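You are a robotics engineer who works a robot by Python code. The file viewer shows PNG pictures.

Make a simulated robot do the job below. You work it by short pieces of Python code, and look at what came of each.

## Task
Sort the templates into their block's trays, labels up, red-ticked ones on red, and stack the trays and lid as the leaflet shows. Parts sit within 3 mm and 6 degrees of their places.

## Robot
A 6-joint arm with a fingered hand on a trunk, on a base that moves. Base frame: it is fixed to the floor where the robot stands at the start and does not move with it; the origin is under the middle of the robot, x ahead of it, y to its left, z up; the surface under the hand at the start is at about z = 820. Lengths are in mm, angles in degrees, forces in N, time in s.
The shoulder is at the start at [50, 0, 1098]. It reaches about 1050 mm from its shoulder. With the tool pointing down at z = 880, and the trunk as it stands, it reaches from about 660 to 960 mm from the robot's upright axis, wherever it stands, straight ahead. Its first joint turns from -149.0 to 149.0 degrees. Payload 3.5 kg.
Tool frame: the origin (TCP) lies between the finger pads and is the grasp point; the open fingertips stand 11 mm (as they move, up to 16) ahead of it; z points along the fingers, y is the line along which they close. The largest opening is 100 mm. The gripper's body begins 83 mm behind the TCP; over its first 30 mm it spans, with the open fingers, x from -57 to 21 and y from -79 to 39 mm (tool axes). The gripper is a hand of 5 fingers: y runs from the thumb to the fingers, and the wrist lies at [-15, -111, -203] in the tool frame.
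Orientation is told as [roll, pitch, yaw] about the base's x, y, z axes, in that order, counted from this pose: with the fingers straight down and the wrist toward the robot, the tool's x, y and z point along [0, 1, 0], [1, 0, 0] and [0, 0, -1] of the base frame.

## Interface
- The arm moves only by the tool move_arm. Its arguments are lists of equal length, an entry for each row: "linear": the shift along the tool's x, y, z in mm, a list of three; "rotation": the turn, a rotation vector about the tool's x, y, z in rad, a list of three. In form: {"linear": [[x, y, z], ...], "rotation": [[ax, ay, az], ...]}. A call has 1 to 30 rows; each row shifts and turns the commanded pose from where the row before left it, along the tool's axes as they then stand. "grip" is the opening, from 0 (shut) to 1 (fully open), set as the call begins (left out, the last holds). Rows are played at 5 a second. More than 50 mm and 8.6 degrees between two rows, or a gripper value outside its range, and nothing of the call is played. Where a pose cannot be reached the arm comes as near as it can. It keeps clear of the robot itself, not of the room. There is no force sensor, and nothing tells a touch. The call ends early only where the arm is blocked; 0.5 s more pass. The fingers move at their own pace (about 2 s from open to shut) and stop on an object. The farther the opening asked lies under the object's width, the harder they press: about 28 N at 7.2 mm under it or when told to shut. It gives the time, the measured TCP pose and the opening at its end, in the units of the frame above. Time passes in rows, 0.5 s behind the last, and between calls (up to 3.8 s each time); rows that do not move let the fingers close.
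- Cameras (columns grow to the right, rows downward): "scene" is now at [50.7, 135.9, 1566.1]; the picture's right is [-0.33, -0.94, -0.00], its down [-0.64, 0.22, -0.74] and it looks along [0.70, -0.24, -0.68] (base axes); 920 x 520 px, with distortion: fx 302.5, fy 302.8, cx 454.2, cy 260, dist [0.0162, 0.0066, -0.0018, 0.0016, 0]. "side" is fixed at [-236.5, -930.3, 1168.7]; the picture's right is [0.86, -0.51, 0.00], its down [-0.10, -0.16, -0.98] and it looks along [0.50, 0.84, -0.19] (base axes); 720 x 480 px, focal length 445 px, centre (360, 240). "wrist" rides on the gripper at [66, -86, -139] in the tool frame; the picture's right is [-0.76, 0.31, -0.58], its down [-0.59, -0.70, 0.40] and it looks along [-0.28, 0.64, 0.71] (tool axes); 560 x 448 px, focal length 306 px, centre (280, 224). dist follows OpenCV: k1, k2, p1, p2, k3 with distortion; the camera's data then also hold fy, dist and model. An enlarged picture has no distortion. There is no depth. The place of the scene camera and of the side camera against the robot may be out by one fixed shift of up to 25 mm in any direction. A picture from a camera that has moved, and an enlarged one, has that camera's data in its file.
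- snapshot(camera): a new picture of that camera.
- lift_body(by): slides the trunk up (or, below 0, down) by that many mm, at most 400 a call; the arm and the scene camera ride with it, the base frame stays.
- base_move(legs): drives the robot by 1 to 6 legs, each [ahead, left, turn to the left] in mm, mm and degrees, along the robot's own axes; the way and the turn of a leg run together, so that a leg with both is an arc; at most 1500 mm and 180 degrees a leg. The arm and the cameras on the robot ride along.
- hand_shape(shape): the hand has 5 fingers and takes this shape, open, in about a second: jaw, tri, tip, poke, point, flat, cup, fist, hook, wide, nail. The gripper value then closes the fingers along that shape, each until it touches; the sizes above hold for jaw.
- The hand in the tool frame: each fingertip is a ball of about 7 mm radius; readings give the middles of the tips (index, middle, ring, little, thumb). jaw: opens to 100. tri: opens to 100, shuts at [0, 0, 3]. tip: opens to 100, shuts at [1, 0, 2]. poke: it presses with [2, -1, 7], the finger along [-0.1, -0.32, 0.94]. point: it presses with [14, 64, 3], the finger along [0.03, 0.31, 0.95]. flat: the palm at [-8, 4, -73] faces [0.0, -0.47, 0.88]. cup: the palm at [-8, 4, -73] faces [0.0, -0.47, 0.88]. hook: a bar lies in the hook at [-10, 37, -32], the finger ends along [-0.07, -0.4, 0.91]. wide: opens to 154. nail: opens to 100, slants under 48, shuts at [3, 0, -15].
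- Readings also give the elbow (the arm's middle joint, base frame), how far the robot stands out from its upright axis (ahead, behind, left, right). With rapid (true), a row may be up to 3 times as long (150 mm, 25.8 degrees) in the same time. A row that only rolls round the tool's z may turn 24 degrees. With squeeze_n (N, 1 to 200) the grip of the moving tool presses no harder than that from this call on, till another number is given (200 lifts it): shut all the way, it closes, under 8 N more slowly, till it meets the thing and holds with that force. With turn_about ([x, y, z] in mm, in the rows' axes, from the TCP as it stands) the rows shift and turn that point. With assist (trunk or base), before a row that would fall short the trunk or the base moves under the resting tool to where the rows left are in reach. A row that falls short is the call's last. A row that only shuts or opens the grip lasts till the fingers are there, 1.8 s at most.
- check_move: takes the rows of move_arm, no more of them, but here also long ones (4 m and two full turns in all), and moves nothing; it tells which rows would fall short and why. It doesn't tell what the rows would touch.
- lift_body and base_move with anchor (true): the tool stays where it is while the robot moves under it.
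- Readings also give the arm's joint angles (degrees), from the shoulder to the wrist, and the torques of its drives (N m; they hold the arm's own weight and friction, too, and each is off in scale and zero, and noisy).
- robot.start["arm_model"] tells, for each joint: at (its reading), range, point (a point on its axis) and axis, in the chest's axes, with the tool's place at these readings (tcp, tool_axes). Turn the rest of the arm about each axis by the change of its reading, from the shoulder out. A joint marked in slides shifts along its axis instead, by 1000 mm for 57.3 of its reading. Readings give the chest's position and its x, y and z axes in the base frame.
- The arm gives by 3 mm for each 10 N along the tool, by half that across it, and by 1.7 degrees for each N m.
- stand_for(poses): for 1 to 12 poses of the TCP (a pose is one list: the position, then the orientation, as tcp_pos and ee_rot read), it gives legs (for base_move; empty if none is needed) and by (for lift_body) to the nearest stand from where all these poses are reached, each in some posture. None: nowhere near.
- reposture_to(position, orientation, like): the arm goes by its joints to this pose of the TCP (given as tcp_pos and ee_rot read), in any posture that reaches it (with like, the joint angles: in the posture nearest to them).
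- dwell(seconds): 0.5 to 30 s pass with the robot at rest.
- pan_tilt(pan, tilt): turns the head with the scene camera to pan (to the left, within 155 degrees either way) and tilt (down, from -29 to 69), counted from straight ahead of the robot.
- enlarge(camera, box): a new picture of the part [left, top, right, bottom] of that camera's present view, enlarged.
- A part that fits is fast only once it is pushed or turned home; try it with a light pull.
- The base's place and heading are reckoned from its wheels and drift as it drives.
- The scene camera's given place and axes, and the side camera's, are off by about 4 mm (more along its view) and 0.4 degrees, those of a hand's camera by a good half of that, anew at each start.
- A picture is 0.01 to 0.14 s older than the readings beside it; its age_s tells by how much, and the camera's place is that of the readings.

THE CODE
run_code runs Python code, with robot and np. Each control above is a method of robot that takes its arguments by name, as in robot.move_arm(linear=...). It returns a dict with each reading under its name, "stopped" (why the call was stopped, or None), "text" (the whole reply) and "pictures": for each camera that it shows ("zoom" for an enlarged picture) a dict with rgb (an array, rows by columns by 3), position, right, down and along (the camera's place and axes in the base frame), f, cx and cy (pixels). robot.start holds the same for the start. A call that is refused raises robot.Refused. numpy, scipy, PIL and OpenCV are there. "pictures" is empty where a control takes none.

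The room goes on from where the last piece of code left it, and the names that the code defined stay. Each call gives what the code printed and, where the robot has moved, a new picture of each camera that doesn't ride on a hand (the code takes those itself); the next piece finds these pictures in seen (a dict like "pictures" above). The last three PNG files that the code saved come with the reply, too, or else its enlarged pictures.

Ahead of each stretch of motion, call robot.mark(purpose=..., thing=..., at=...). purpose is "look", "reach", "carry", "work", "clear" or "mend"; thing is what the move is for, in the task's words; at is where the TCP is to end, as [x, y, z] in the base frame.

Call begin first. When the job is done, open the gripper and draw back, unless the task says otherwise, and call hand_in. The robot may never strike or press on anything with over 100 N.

Request:
begin()

```text
The code runs in /workdir/runs/start0.
time_s: 0.0
tcp_pos: [627.9, -431.3, 1161.9]
ee_rot: [0.0, 0.0, 0.0]
opening: 100.0
shape: jaw
fingertips: [[5.5, 54.8, 0.5], [-10.9, 57.0, 4.2], [-28.2, 57.5, -0.3], [-42.5, 52.7, -20.6], [-0.2, -58.4, 3.2]]
joint angles: [43.7, 112.4, 0.0, 12.6, 24.7, -84.4, -39.9]
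joint torques: [0.3, 17.45, 1.73, 8.24, 0.5, 0.62, 0.05]
elbow: [452.1, -383.1, 1329.6]
trunk travel left (down, up): [-593.0, 117.0]
robot x, y, heading: [0.8, -2.2, 0.2]
stands out: [699.0, 312.0, 310.0, 500.0]
chest position: [-1.4, 0.4, 1097.9]
chest axes: [[1.0, 0.0, 0.0008], [0.0, 1.0, 0.0003], [-0.0008, -0.0003, 1.0]]
head pan, tilt: [-19.1, 42.5]
at 0 s; pictures: scene, side
```

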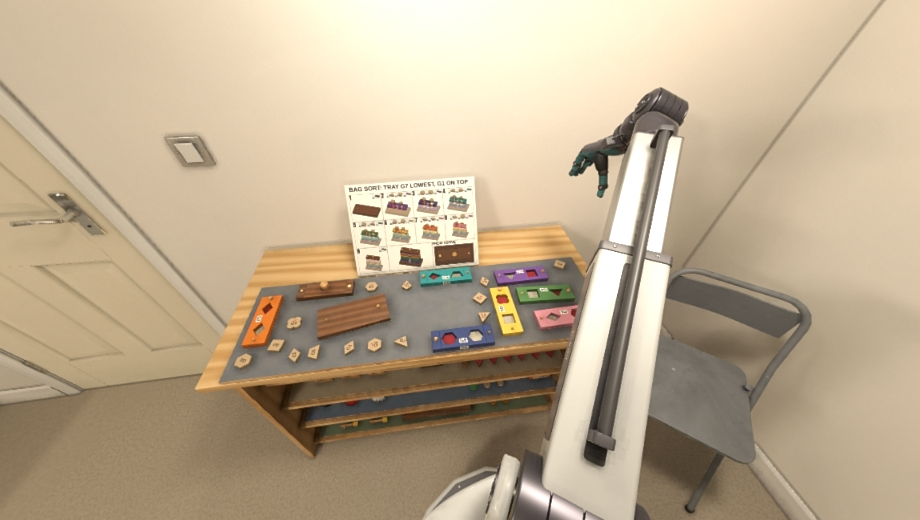

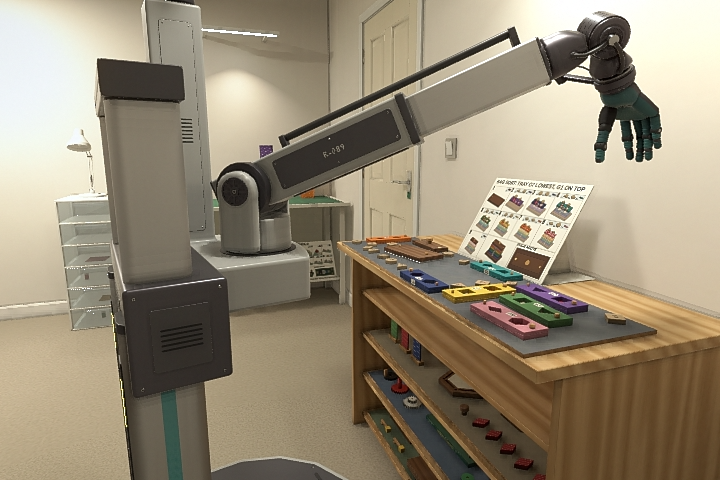

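```python
print(robot.start.keys())
print(robot.start['arm_model'])
from PIL import Image
def save(p,name):
    Image.fromarray(np.asarray(p['rgb']).astype(np.uint8)).save(name)
r=robot.enlarge(camera='scene',box=[335,170,490,280])
print(r.keys()); z=r['pictures']['zoom']; print({k:v for k,v in z.items() if k!='rgb'}, z['rgb'].shape)
save(z,'leaf.png')
r=robot.enlarge(camera='scene',box=[215,260,425,385]); save(r['pictures']['zoom'],'left.png')
r=robot.enlarge(camera='scene',box=[390,245,600,365]); save(r['pictures']['zoom'],'right.png')
print({k:v for k,v in robot.start['pictures']['scene'].items() if k!='rgb'})
```

```text
dict_keys(['stopped', 'text', 'time_s', 'tcp_pos', 'ee_rot', 'opening', 'shape', 'fingertips', 'joint angles', 'joint torques', 'elbow', 'trunk travel left (down, up)', 'robot x, y, heading', 'stands out', 'chest position', 'chest axes', 'head pan, tilt', 'pictures', 'arm_model'])
{'at': [43.71, 112.45, 0.0, 12.6, 24.69, -84.43, -39.91], 'range': [[-147.0, 147.0], [38.0, 138.0], [0.0, 0.0], [0.0, 19.0], [-164.0, 164.0], [-115.0, 115.0], [-172.0, 172.0]], 'point': [[50.8, 0.3, -129.7], [50.9, 0.4, 0.3], [291.5, -229.5, 137.6], [451.8, -382.7, 229.1], [451.8, -382.7, 229.1], [518.7, -446.5, 267.3], [557.7, -446.5, 215.3]], 'axis': [[-0.0008, -0.0003, -1.0], [-0.691, -0.7229, 0.0008], [0.0, 0.0, 0.0], [0.6684, -0.6385, 0.3815], [0.6684, -0.6385, 0.3815], [-0.5128, -0.7671, -0.3854], [0.6011, -0.0003, -0.7992]], 'slides': [False, False, False, True, False, False, False], 'tcp': [629.7, -431.6, 64.2], 'tool_axes': [[0.0001, 1.0, -0.0003], [1.0, -0.0001, -0.0009], [-0.0009, -0.0003, -1.0]]}
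dict_keys(['stopped', 'text', '4.72 times; it has an f, cx and cy of its own', 'pictures'])
{'position': array([  50.7,  135.9, 1566.1]), 'right': array([-3.274e-01, -9.449e-01, -6.000e-04]), 'down': array([-0.6379,  0.2214, -0.7376]), 'along': array([ 0.6971, -0.2411, -0.6752]), 'f': 1426.5, 'cx': 656.4, 'cy': 422.8, 'age_s': 0.023} (518, 920, 3)
{'position': array([  50.7,  135.9, 1566.1]), 'right': array([-3.274e-01, -9.449e-01, -6.000e-04]), 'down': array([-0.6379,  0.2214, -0.7376]), 'along': array([ 0.6971, -0.2411, -0.6752]), 'f': 302.5, 'cx': 454.2, 'cy': 260.0, 'fy': 302.8, 'dist': array([ 0.0162,  0.0066, -0.0018,  0.0016,  0.    ]), 'model': 'radial', 'age_s': 0.023}
at 0 s; pictures: leaf.png, left.png, right.png
```

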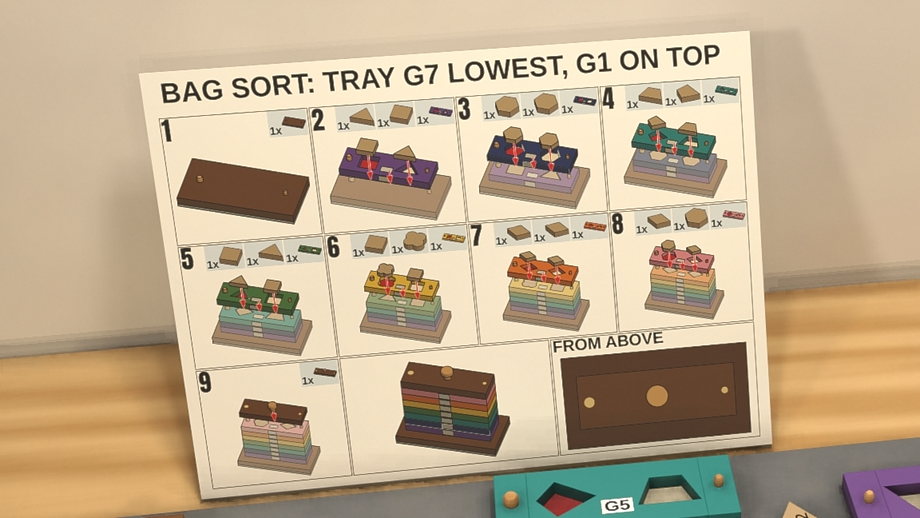

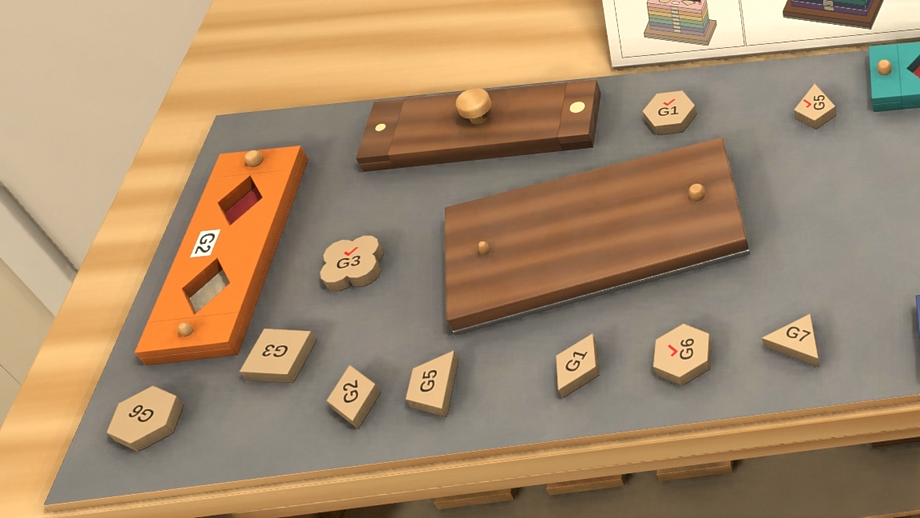

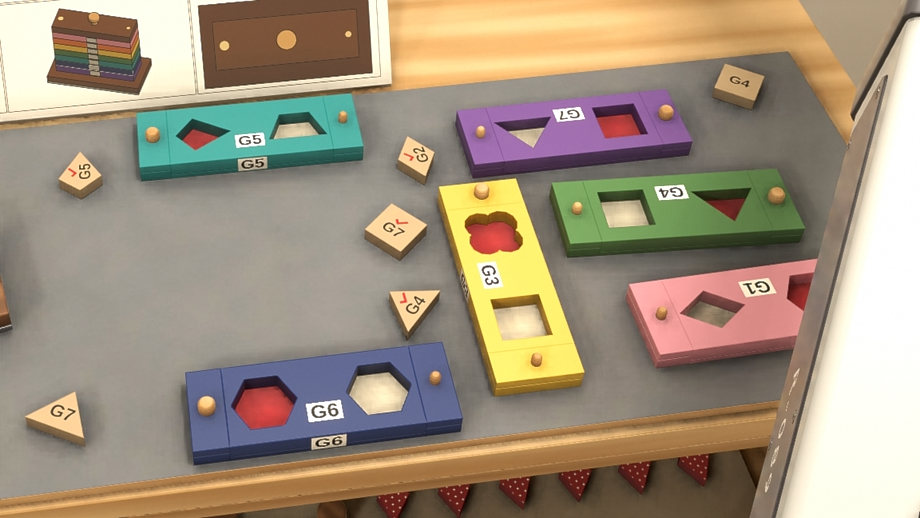

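```python
def zoom(box,name=None,cam='scene'):
    r=robot.enlarge(camera=cam,box=[float(b) for b in box]); z=r['pictures']['zoom']
    if name: save(z,name)
    return z
z=zoom([345,183,420,228],'a.png'); print(z['f'])
z=zoom([410,178,485,223],'b.png')
z=zoom([350,215,425,275],'c.png')
```

```text
3488.7
at 0 s; pictures: a.png, b.png, c.png
```

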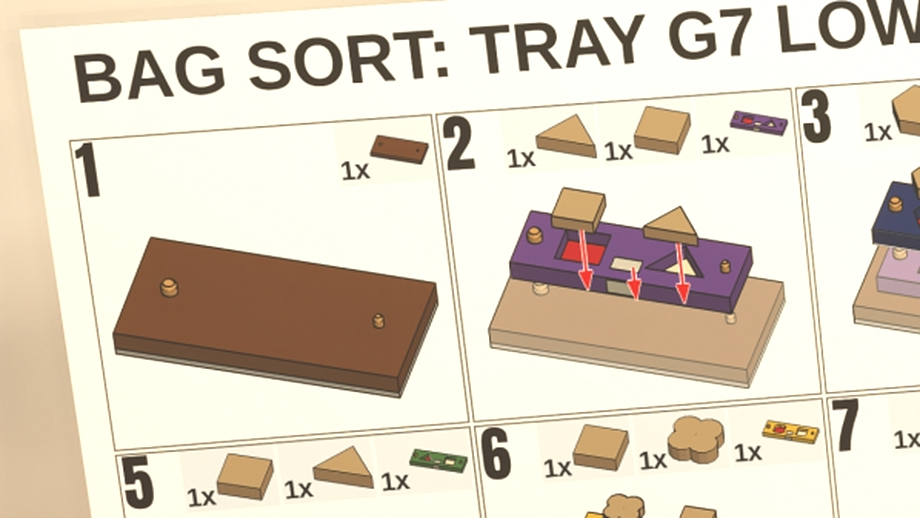

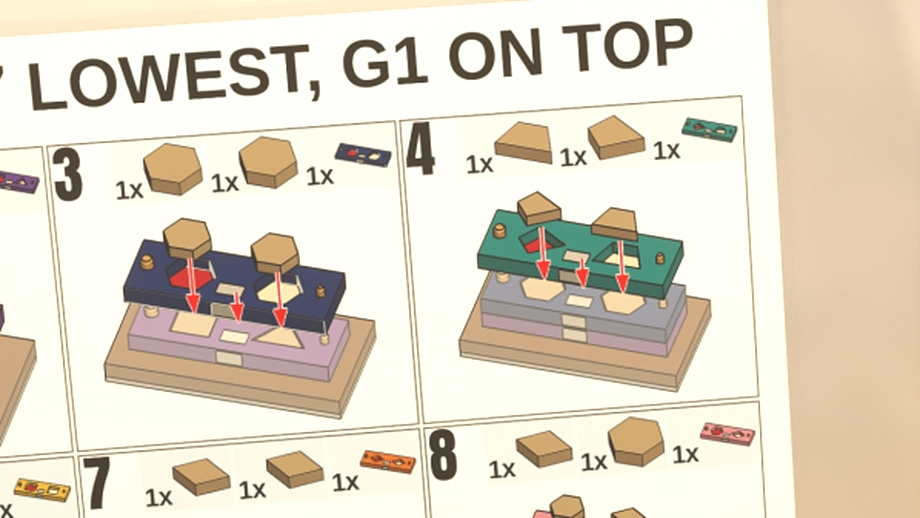

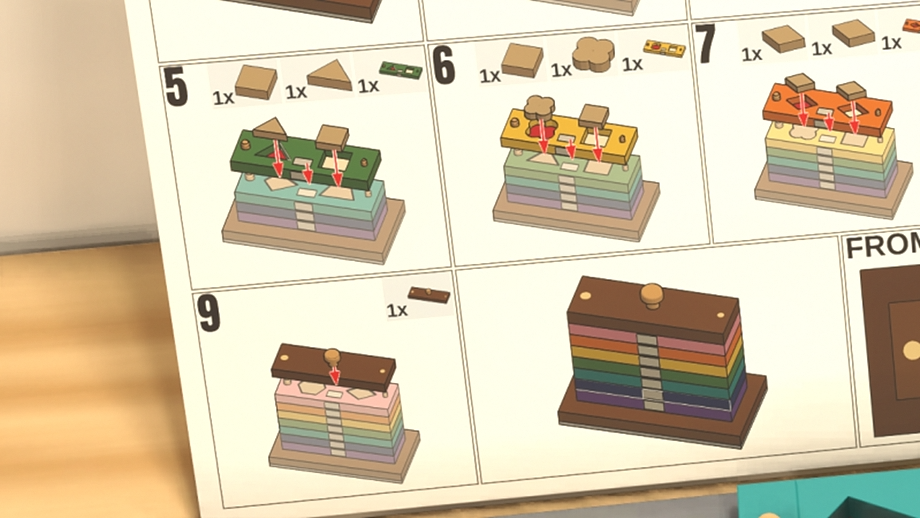

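```python
import cv2
z1=zoom([340,220,500,320],'a.png','side')
z2=zoom([440,250,680,370],'b.png','side')
z3=zoom([520,0,700,180],'c.png','side')
for z in (z1,z2,z3): print({k:v for k,v in z.items() if k!='rgb'})
```

```text
{'position': array([-236.5, -930.3, 1168.7]), 'right': array([ 0.8598, -0.5106,  0.    ]), 'down': array([-0.0957, -0.1612, -0.9823]), 'along': array([ 0.5015,  0.8446, -0.1874]), 'f': 2002.3, 'cx': 90.0, 'cy': 105.0, 'age_s': 0.06}
{'position': array([-236.5, -930.3, 1168.7]), 'right': array([ 0.8598, -0.5106,  0.    ]), 'down': array([-0.0957, -0.1612, -0.9823]), 'along': array([ 0.5015,  0.8446, -0.1874]), 'f': 1334.8, 'cx': -240.0, 'cy': 30.0, 'age_s': 0.06}
{'position': array([-236.5, -930.3, 1168.7]), 'right': array([ 0.8598, -0.5106,  0.    ]), 'down': array([-0.0957, -0.1612, -0.9823]), 'along': array([ 0.5015,  0.8446, -0.1874]), 'f': 1186.5, 'cx': -240.0, 'cy': 640.0, 'age_s': 0.06}
at 0 s; pictures: a.png, b.png, c.png
```

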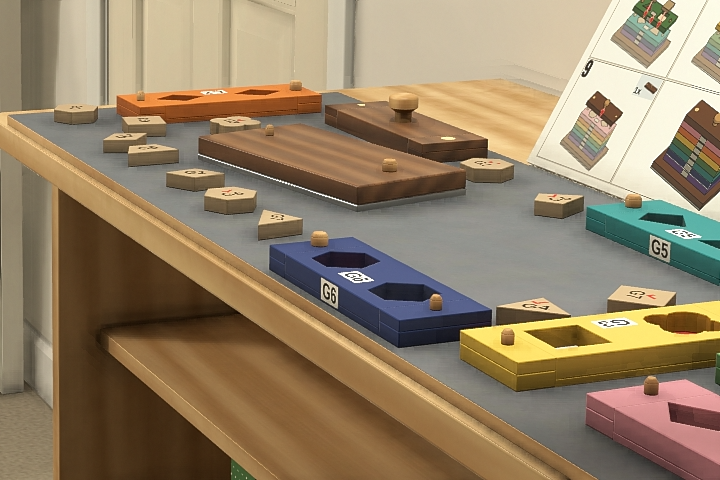

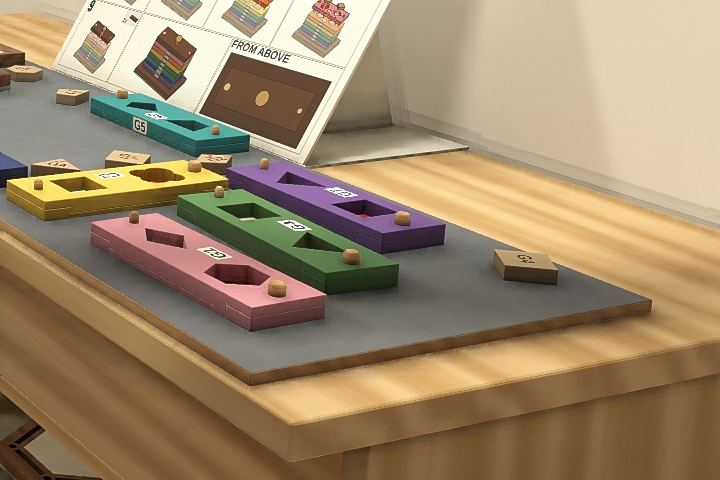

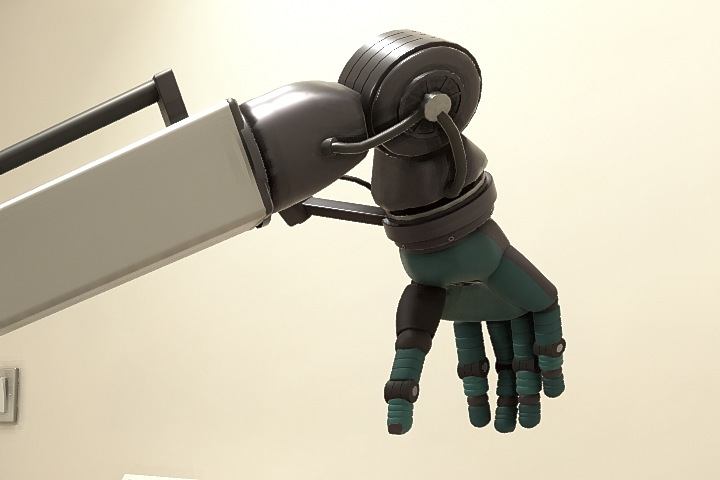

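```python
r=robot.snapshot(camera='wrist'); print(r['text']); w=r['pictures']['wrist']; print({k:v for k,v in w.items() if k!='rgb'}); save(w,'a.png')
W0=w
lib='''
import numpy as np, cv2
from PIL import Image, ImageDraw
from scipy.spatial.transform import Rotation as Rot
def camR(p):
    M=np.array([p['right'],p['down'],p['along']],float)
    u,s,vt=np.linalg.svd(M); return u@vt
def proj(p,P):
    P=np.atleast_2d(np.asarray(P,float)); q=(P-p['position'])@camR(p).T
    x=q[:,0]/q[:,2]; y=q[:,1]/q[:,2]
    if 'dist' in p and p['dist'] is not None:
        k1,k2,p1,p2,k3=p['dist']; r2=x*x+y*y; d=1+k1*r2+k2*r2**2+k3*r2**3
        x,y=x*d+2*p1*x*y+p2*(r2+2*x*x), y*d+p1*(r2+2*y*y)+2*p2*x*y
    return np.stack([p['f']*x+p['cx'],p.get('fy',p['f'])*y+p['cy']],1)
def ray(p,uv):
    uv=np.atleast_2d(np.asarray(uv,float))
    if 'dist' in p and p['dist'] is not None:
        K=np.array([[p['f'],0,p['cx']],[0,p.get('fy',p['f']),p['cy']],[0,0,1.]])
        n=cv2.undistortPoints(uv.reshape(-1,1,2),K,np.asarray(p['dist'],float)).reshape(-1,2)
    else: n=(uv-[p['cx'],p['cy']])/p['f']
    d=np.c_[n,np.ones(len(n))]@camR(p); return d/np.linalg.norm(d,axis=1)[:,None]
def back(p,uv,z):
    d=ray(p,uv); t=(z-p['position'][2])/d[:,2]; return p['position']+d*t[:,None]
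def tri(obs):
    A=np.zeros((3,3)); b=np.zeros(3)
    for p,uv in obs:
        d=ray(p,uv)[0]; M=np.eye(3)-np.outer(d,d); A+=M; b+=M@p['position']
    X=np.linalg.solve(A,b)
    e=[np.linalg.norm(np.cross(X-p['position'],ray(p,uv)[0])) for p,uv in obs]
    return X,np.round(e,2)
def ortho(p,z,x0,x1,y0,y1,s=2.0):
    # picture up = +x, left = +y
    H=int(round((x1-x0)*s)); W=int(round((y1-y0)*s))
    X,Y=np.meshgrid(x1-(np.arange(H)+.5)/s,y1-(np.arange(W)+.5)/s,indexing='ij')
    uv=proj(p,np.c_[X.ravel(),Y.ravel(),np.full(X.size,z)]).reshape(H,W,2).astype(np.float32)-0.5
    return cv2.remap(np.asarray(p['rgb']).astype(np.uint8),uv[...,0],uv[...,1],cv2.INTER_CUBIC)
R0=np.array([[0,1,0],[1,0,0],[0,0,-1.]])
def Rm(rpy): return Rot.from_euler('xyz',rpy,degrees=True).as_matrix()@R0
def rpy(R): return Rot.from_matrix(R@R0.T).as_euler('xyz',degrees=True)
'''
open('lib.py','w').write(lib); exec(lib)
np.set_printoptions(precision=2,suppress=True,linewidth=160)
```

```text
taken
{'position': array([ 542.3, -366. , 1300.4]), 'right': array([ 0.307 , -0.7568,  0.5771]), 'down': array([-0.7023, -0.5894, -0.3992]), 'along': array([ 0.6423, -0.2826, -0.7125]), 'f': 305.9, 'cx': 280.0, 'cy': 224.0, 'age_s': 0.041}
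at 0 s; pictures: a.png
```

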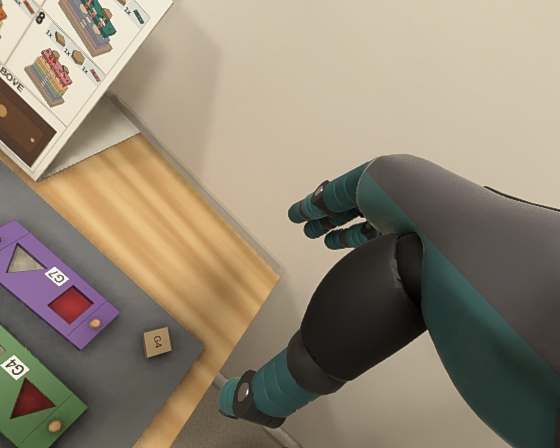

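```python
Zw=zoom([0,210,220,448],'a.png','wrist')
Zs=zoom([480,245,590,335],'b.png','scene')
Zd=zoom([480,265,670,365],'c.png','side')
for z in (Zw,Zs,Zd): print({k:v for k,v in z.items() if k!='rgb'},z['rgb'].shape)
```

```text
{'position': array([ 542.3, -366. , 1300.4]), 'right': array([ 0.31, -0.76,  0.58]), 'down': array([-0.7 , -0.59, -0.4 ]), 'along': array([ 0.64, -0.28, -0.71]), 'f': 575.7, 'cx': 527.1, 'cy': 26.4, 'age_s': 0.041} (448, 560, 3)
{'position': array([  50.7,  135.9, 1566.1]), 'right': array([-0.33, -0.94, -0.  ]), 'down': array([-0.64,  0.22, -0.74]), 'along': array([ 0.7 , -0.24, -0.68]), 'f': 1741.2, 'cx': -3.1, 'cy': 86.0, 'age_s': 0.023} (518, 920, 3)
{'position': array([-236.5, -930.3, 1168.7]), 'right': array([ 0.86, -0.51,  0.  ]), 'down': array([-0.1 , -0.16, -0.98]), 'along': array([ 0.5 ,  0.84, -0.19]), 'f': 1686.1, 'cx': -454.7, 'cy': -44.2, 'age_s': 0.06} (480, 720, 3)
at 0 s; pictures: a.png, b.png, c.png
```

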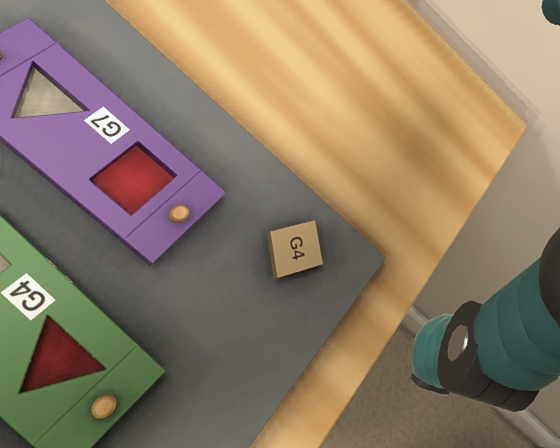

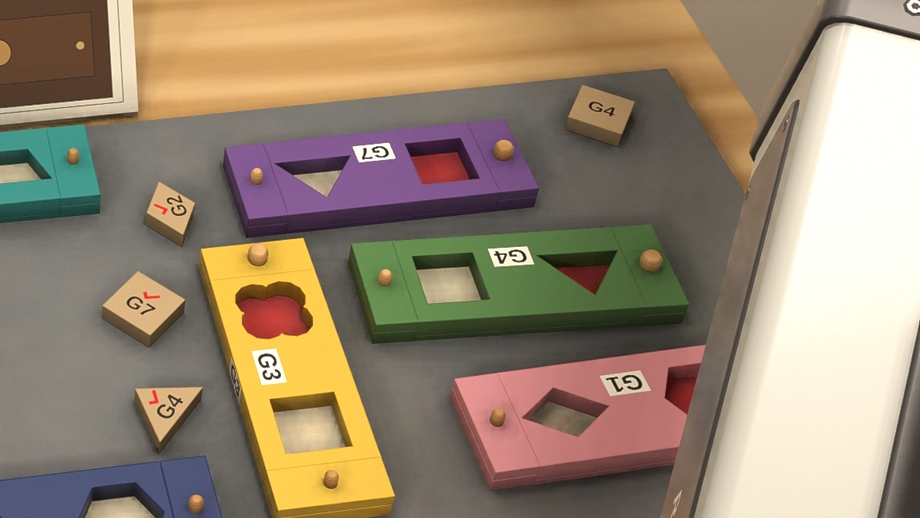

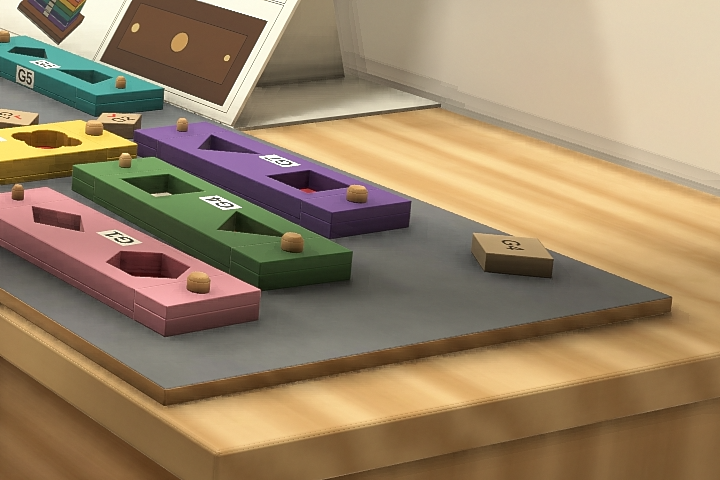

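```python
pts={'G7 far right':[(225,193),(505,119),(411,200)],
'G7 near right':[(151,264),(539,189),(331,209)],
'G4 far right':[(165,372),(651,225),(353,251)],
'mat corner':[(386,259),(667,69),(672,296)],
'G7 peg':[(180,214),(504,146),(357,187)],
'G4 peg':[(104,407),(652,256),(292,235)],
'G7 far left':[(29,17),(457,120),(200,123)],
}
for k,(a,b,c) in pts.items():
    print(k,'w+s',*tri([(Zw,a),(Zs,b)]),'w+d',*tri([(Zw,a),(Zd,c)]),'s+d',*tri([(Zs,b),(Zd,c)]))
```

```text
G7 far right w+s [ 650.43 -387.    863.69] [1.04 1.04] w+d [ 654.42 -390.75  851.45] [3. 3.] s+d [ 658.7  -392.9   852.69] [1.76 1.76]
G7 near right w+s [ 596.14 -376.37  861.57] [0.97 0.97] w+d [ 598.05 -379.5   853.02] [2.76 2.76] s+d [ 602.22 -380.84  853.24] [1.02 1.02]
G4 far right w+s [ 551.89 -419.05  862.13] [0.6 0.6] w+d [ 553.35 -423.23  851.13] [2.89 2.89] s+d [ 557.82 -425.04  851.87] [1.65 1.65]
mat corner w+s [ 668.1  -513.99  851.03] [0.6 0.6] w+d [ 673.72 -522.09  835.05] [2.63 2.63] s+d [ 678.29 -524.    836.91] [2.11 2.11]
G7 peg w+s [ 626.49 -371.55  868.33] [1.75 1.75] w+d [ 628.3  -374.79  859.21] [2.38 2.38] s+d [ 633.46 -375.46  859.57] [1.54 1.54]
G4 peg w+s [ 528.   -401.39  868.27] [0.61 0.61] w+d [ 528.7  -404.66  858.83] [2.49 2.49] s+d [ 532.76 -406.19  859.4 ] [1.61 1.61]
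G7 far left w+s [ 614.38 -281.31  966.4 ] [37.82 37.82] w+d [ 687.81 -223.9   849.82] [0.75 0.75] s+d [ 598.76 -311.31  902.23] [23.14 23.14]
at 0 s; pictures: none, as the robot has not moved
```

```python
S=robot.start
tips=np.array(S['tcp_pos'])+np.array(S['fingertips'])@Rm(S['ee_rot']).T
Hs=zoom([560,135,630,205],None,'scene'); Hd=zoom([585,95,675,170],None,'side')
def draw(p,P,name,rad=7,scale=1):
    im=Image.fromarray(p['rgb'].astype(np.uint8)); d=ImageDraw.Draw(im)
    for X,uv in zip(P,proj(p,P)):
        r=p['f']*rad/((X-p['position'])@p['along'])
        d.ellipse([uv[0]-r,uv[1]-r,uv[0]+r,uv[1]+r],outline=(255,0,0))
    im.save(name)
draw(Hs,tips,'a.png'); draw(Hd,tips,'b.png'); draw(W0,tips,'c.png')
print(proj(Hs,tips),proj(Hd,tips),proj(W0,tips))
```

```text
[[281.07 313.88]
 [311.89 313.48]
 [352.79 294.93]
 [407.94 244.67]
 [488.77 466.79]] [[339.61 408.45]
 [396.45 421.02]
 [458.23 406.51]
 [508.58 337.17]
 [140.69 419.67]] [[292.1  212.34]
 [307.21 226.48]
 [329.31 237.81]
 [364.28 244.29]
 [226.73 393.95]]
at 0 s; pictures: a.png, b.png, c.png
```

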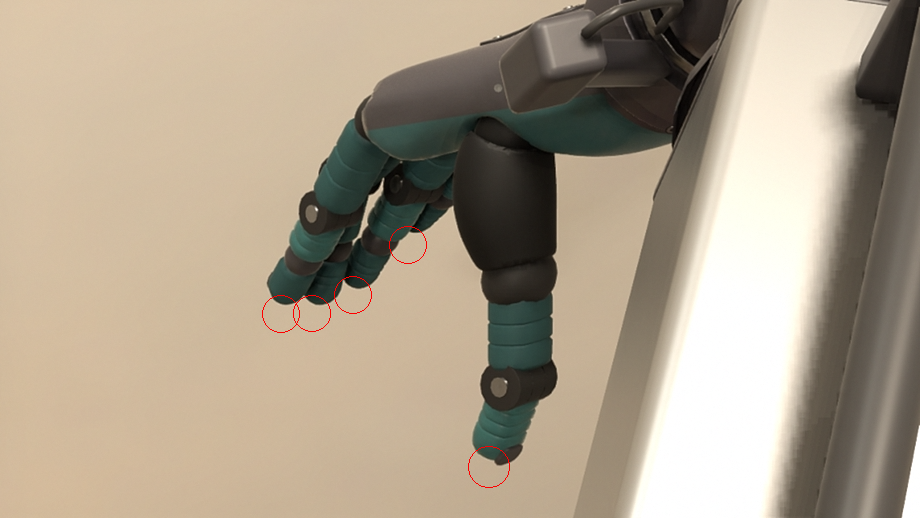

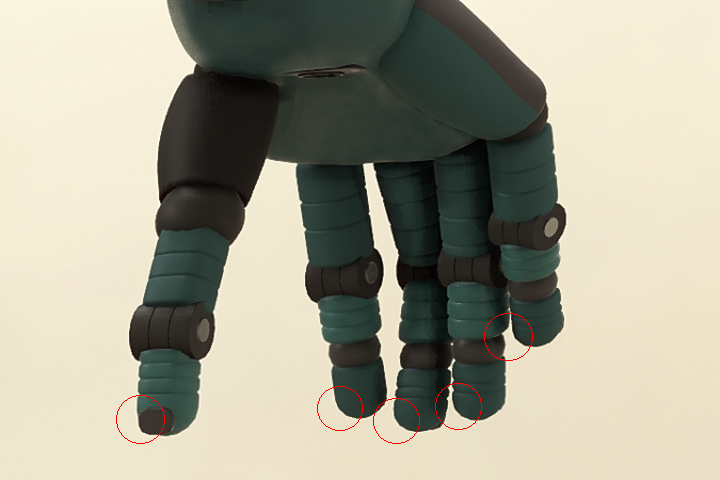

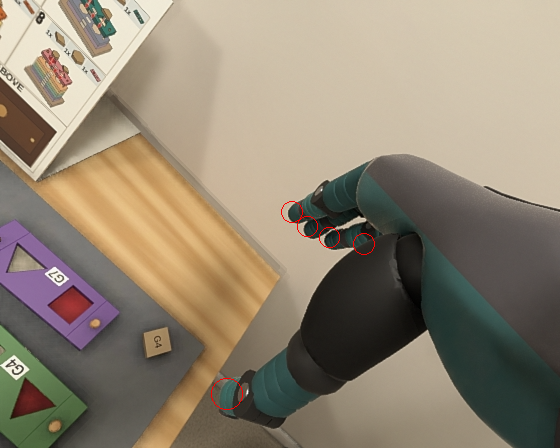

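```python
tiles=[]
for x0 in range(210,580,60):
    for y0 in range(250,370,36):
        tiles.append(zoom([x0,y0,x0+92,y0+52]))
print(len(tiles),tiles[0]['f'])
def mosaic(ts,z,x0,x1,y0,y1,s=2.0,f=lambda t:t):
    H=int(round((x1-x0)*s)); W=int(round((y1-y0)*s))
    X,Y=np.meshgrid(x1-(np.arange(H)+.5)/s,y1-(np.arange(W)+.5)/s,indexing='ij')
    P=np.c_[X.ravel(),Y.ravel(),np.full(X.size,z)]
    out=np.zeros((H,W,3),np.uint8); best=np.zeros((H,W))
    for t in ts:
        t=f(t)
        uv=proj(t,P).reshape(H,W,2).astype(np.float32)-0.5
        h,w=t['rgb'].shape[:2]
        m=np.minimum(np.minimum(uv[...,0],w-1-uv[...,0]),np.minimum(uv[...,1],h-1-uv[...,1]))
        if m.max()<=0: continue
        im=cv2.remap(t['rgb'].astype(np.uint8),uv[...,0],uv[...,1],cv2.INTER_CUBIC)
        k=m>best; out[k]=im[k]; best[k]=m[k]
    return out
def grid(img,x0,x1,y0,y1,s,step=50):
    im=Image.fromarray(img); d=ImageDraw.Draw(im,'RGBA')
    for x in np.arange(np.ceil(x0/step)*step,x1,step):
        d.line([0,(x1-x)*s,im.width,(x1-x)*s],fill=(0,255,255,70)); d.text((2,(x1-x)*s),str(int(x)),fill=(255,255,255))
    for y in np.arange(np.ceil(y0/step)*step,y1,step):
        d.line([(y1-y)*s,0,(y1-y)*s,im.height],fill=(0,255,255,70)); d.text(((y1-y)*s+2,2),str(int(y)),fill=(255,255,255))
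    return im
m=mosaic(tiles,852,330,820,-580,640,1.3); grid(m,330,820,-580,640,1.3).save('a.png')
```

```text
28 3020.3
at 0 s; pictures: a.png
```

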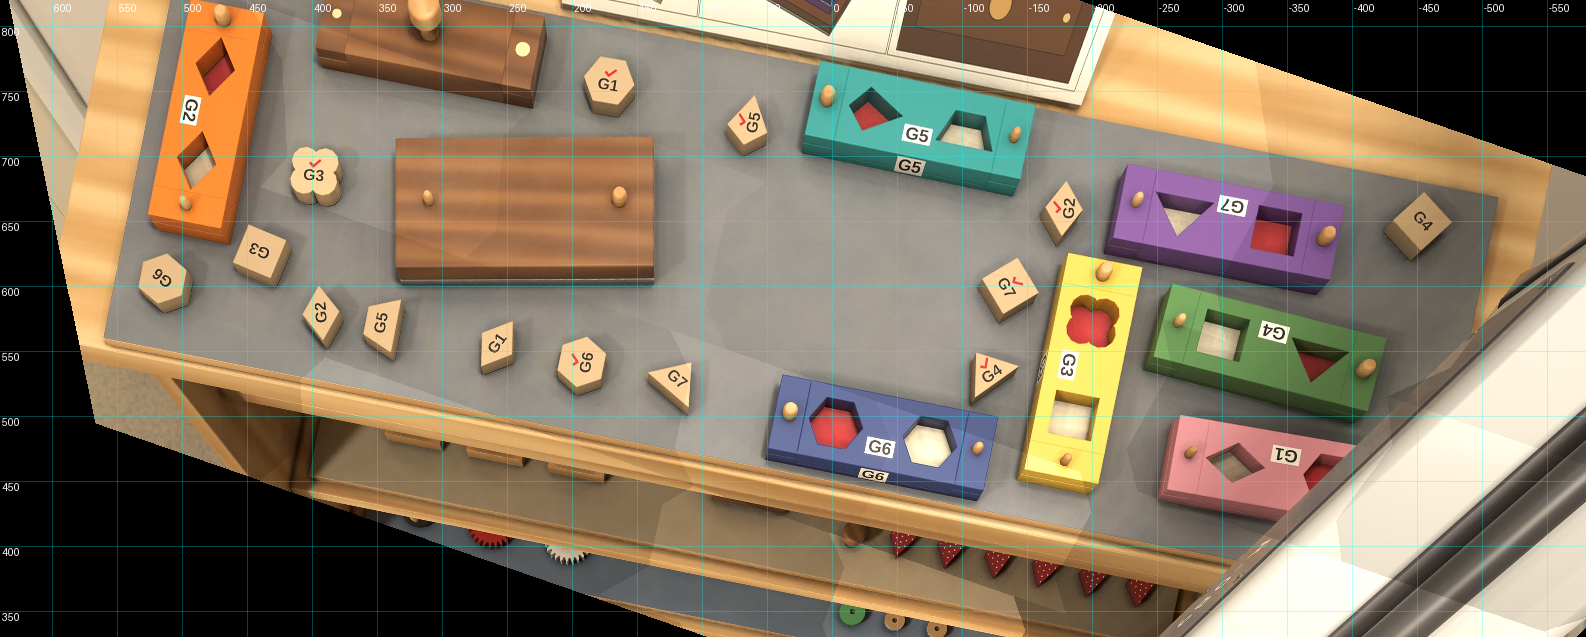

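```python
T0={'G6w':(605,513),'G3w':(627,438),'G3r':(686,397),'G2w':(579,392),'G5w':(572,345),'G1w':(555,257),'G6r':(541,192),'G7w':(527,119),'G1r':(757,171),'G5r':(726,65),'G2r':(660,-177),'G7r':(600,-136),'G4r':(533,-120),'G4w':(650,-451)}
def zoomat(P,half,cam='scene',ref=None):
    ref=ref or (seen[cam] if 'seen' in globals() and cam in seen else robot.start['pictures'][cam])
    uv=proj(ref,P)[0]; h,w=ref['rgb'].shape[:2]
    a=half*ref['f']/((np.array(P)-ref['position'])@ref['along'])
    hh=max(a,h/12.); hw=hh*w/h
    b=np.array([uv[0]-hw,uv[1]-hh,uv[0]+hw,uv[1]+hh])
    b[[0,2]]+=max(0,-b[0])-max(0,b[2]-w); b[[1,3]]+=max(0,-b[1])-max(0,b[3]-h)
    return zoom(np.clip(b,0,[w,h,w,h]),None,cam)
ims=[]
TZ={}
for k,(x,y) in T0.items():
    t=zoomat([x,y,846],30,ref=robot.start['pictures']['scene']); TZ[k]=t
    ims.append(ortho(t,846,x-35+3,x+35+3,y-35,y+35,4))
ims.append(ims[0]*0)
Image.fromarray(np.vstack([np.hstack(ims[i*5:i*5+5]) for i in range(3)])).save('a.png'); print(t['f'])
```

```text
1807.2
at 0 s; pictures: a.png
```

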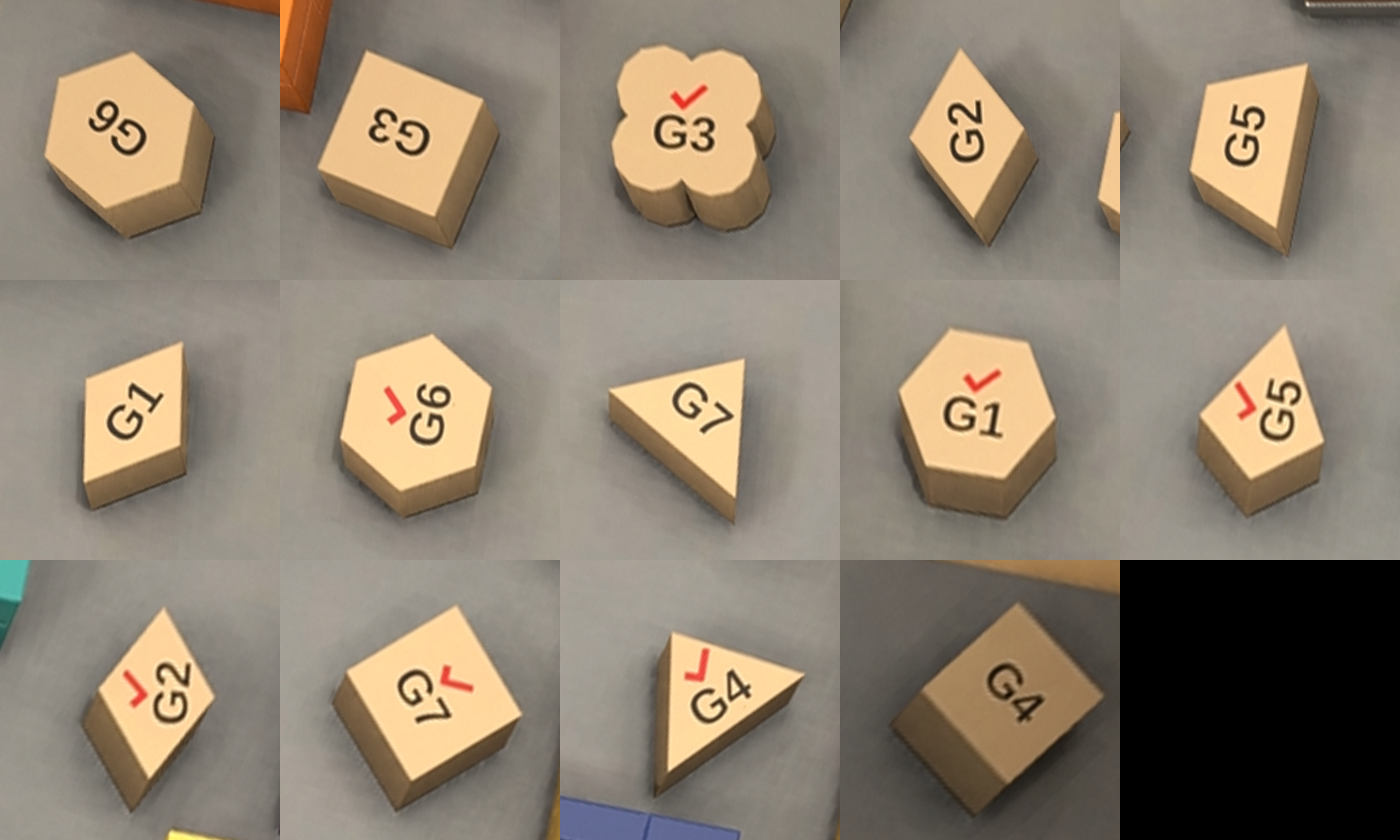

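```python
TR0={'G7':(650,-305,-10),'G6':(490,-40,170),'G5':(727,-70,170),'G4':(555,-337,-11),'G3':(537,-193,80),'G2':(735,480,80),'G1':(460,-345,-10),'lid':(795,310,-10),'base':(665,237,0)}
def ortho2(p,z,c,ang,L,Wd,s):
    # picture right = direction (-y rotated by ang); up = +x rotated by ang
    a=np.radians(ang); ex=np.array([np.cos(a),np.sin(a)]); er=np.array([np.sin(a),-np.cos(a)])
    H=int(Wd*s); W=int(L*s)
    V,U=np.meshgrid(Wd/2-(np.arange(H)+.5)/s,(np.arange(W)+.5)/s-L/2,indexing='ij')
    XY=np.array(c[:2])+U.reshape(-1,1)*er+V.reshape(-1,1)*ex
    uv=proj(p,np.c_[XY,np.full(len(XY),z)]).reshape(H,W,2).astype(np.float32)-0.5
    return cv2.remap(np.asarray(p['rgb']).astype(np.uint8),uv[...,0],uv[...,1],cv2.INTER_CUBIC)
ims=[]
for k,(x,y,a) in TR0.items():
    t=zoomat([x,y,852],75 if k not in('G3','G2') else 85,ref=robot.start['pictures']['scene']); TZ[k]=t
    ims.append(ortho2(t,852,(x,y),a+180,200,90,4))
Image.fromarray(np.vstack([np.hstack(ims[i*2:i*2+2]) for i in range(4)])).save('a.png')
```

```text
at 0 s; pictures: a.png
```

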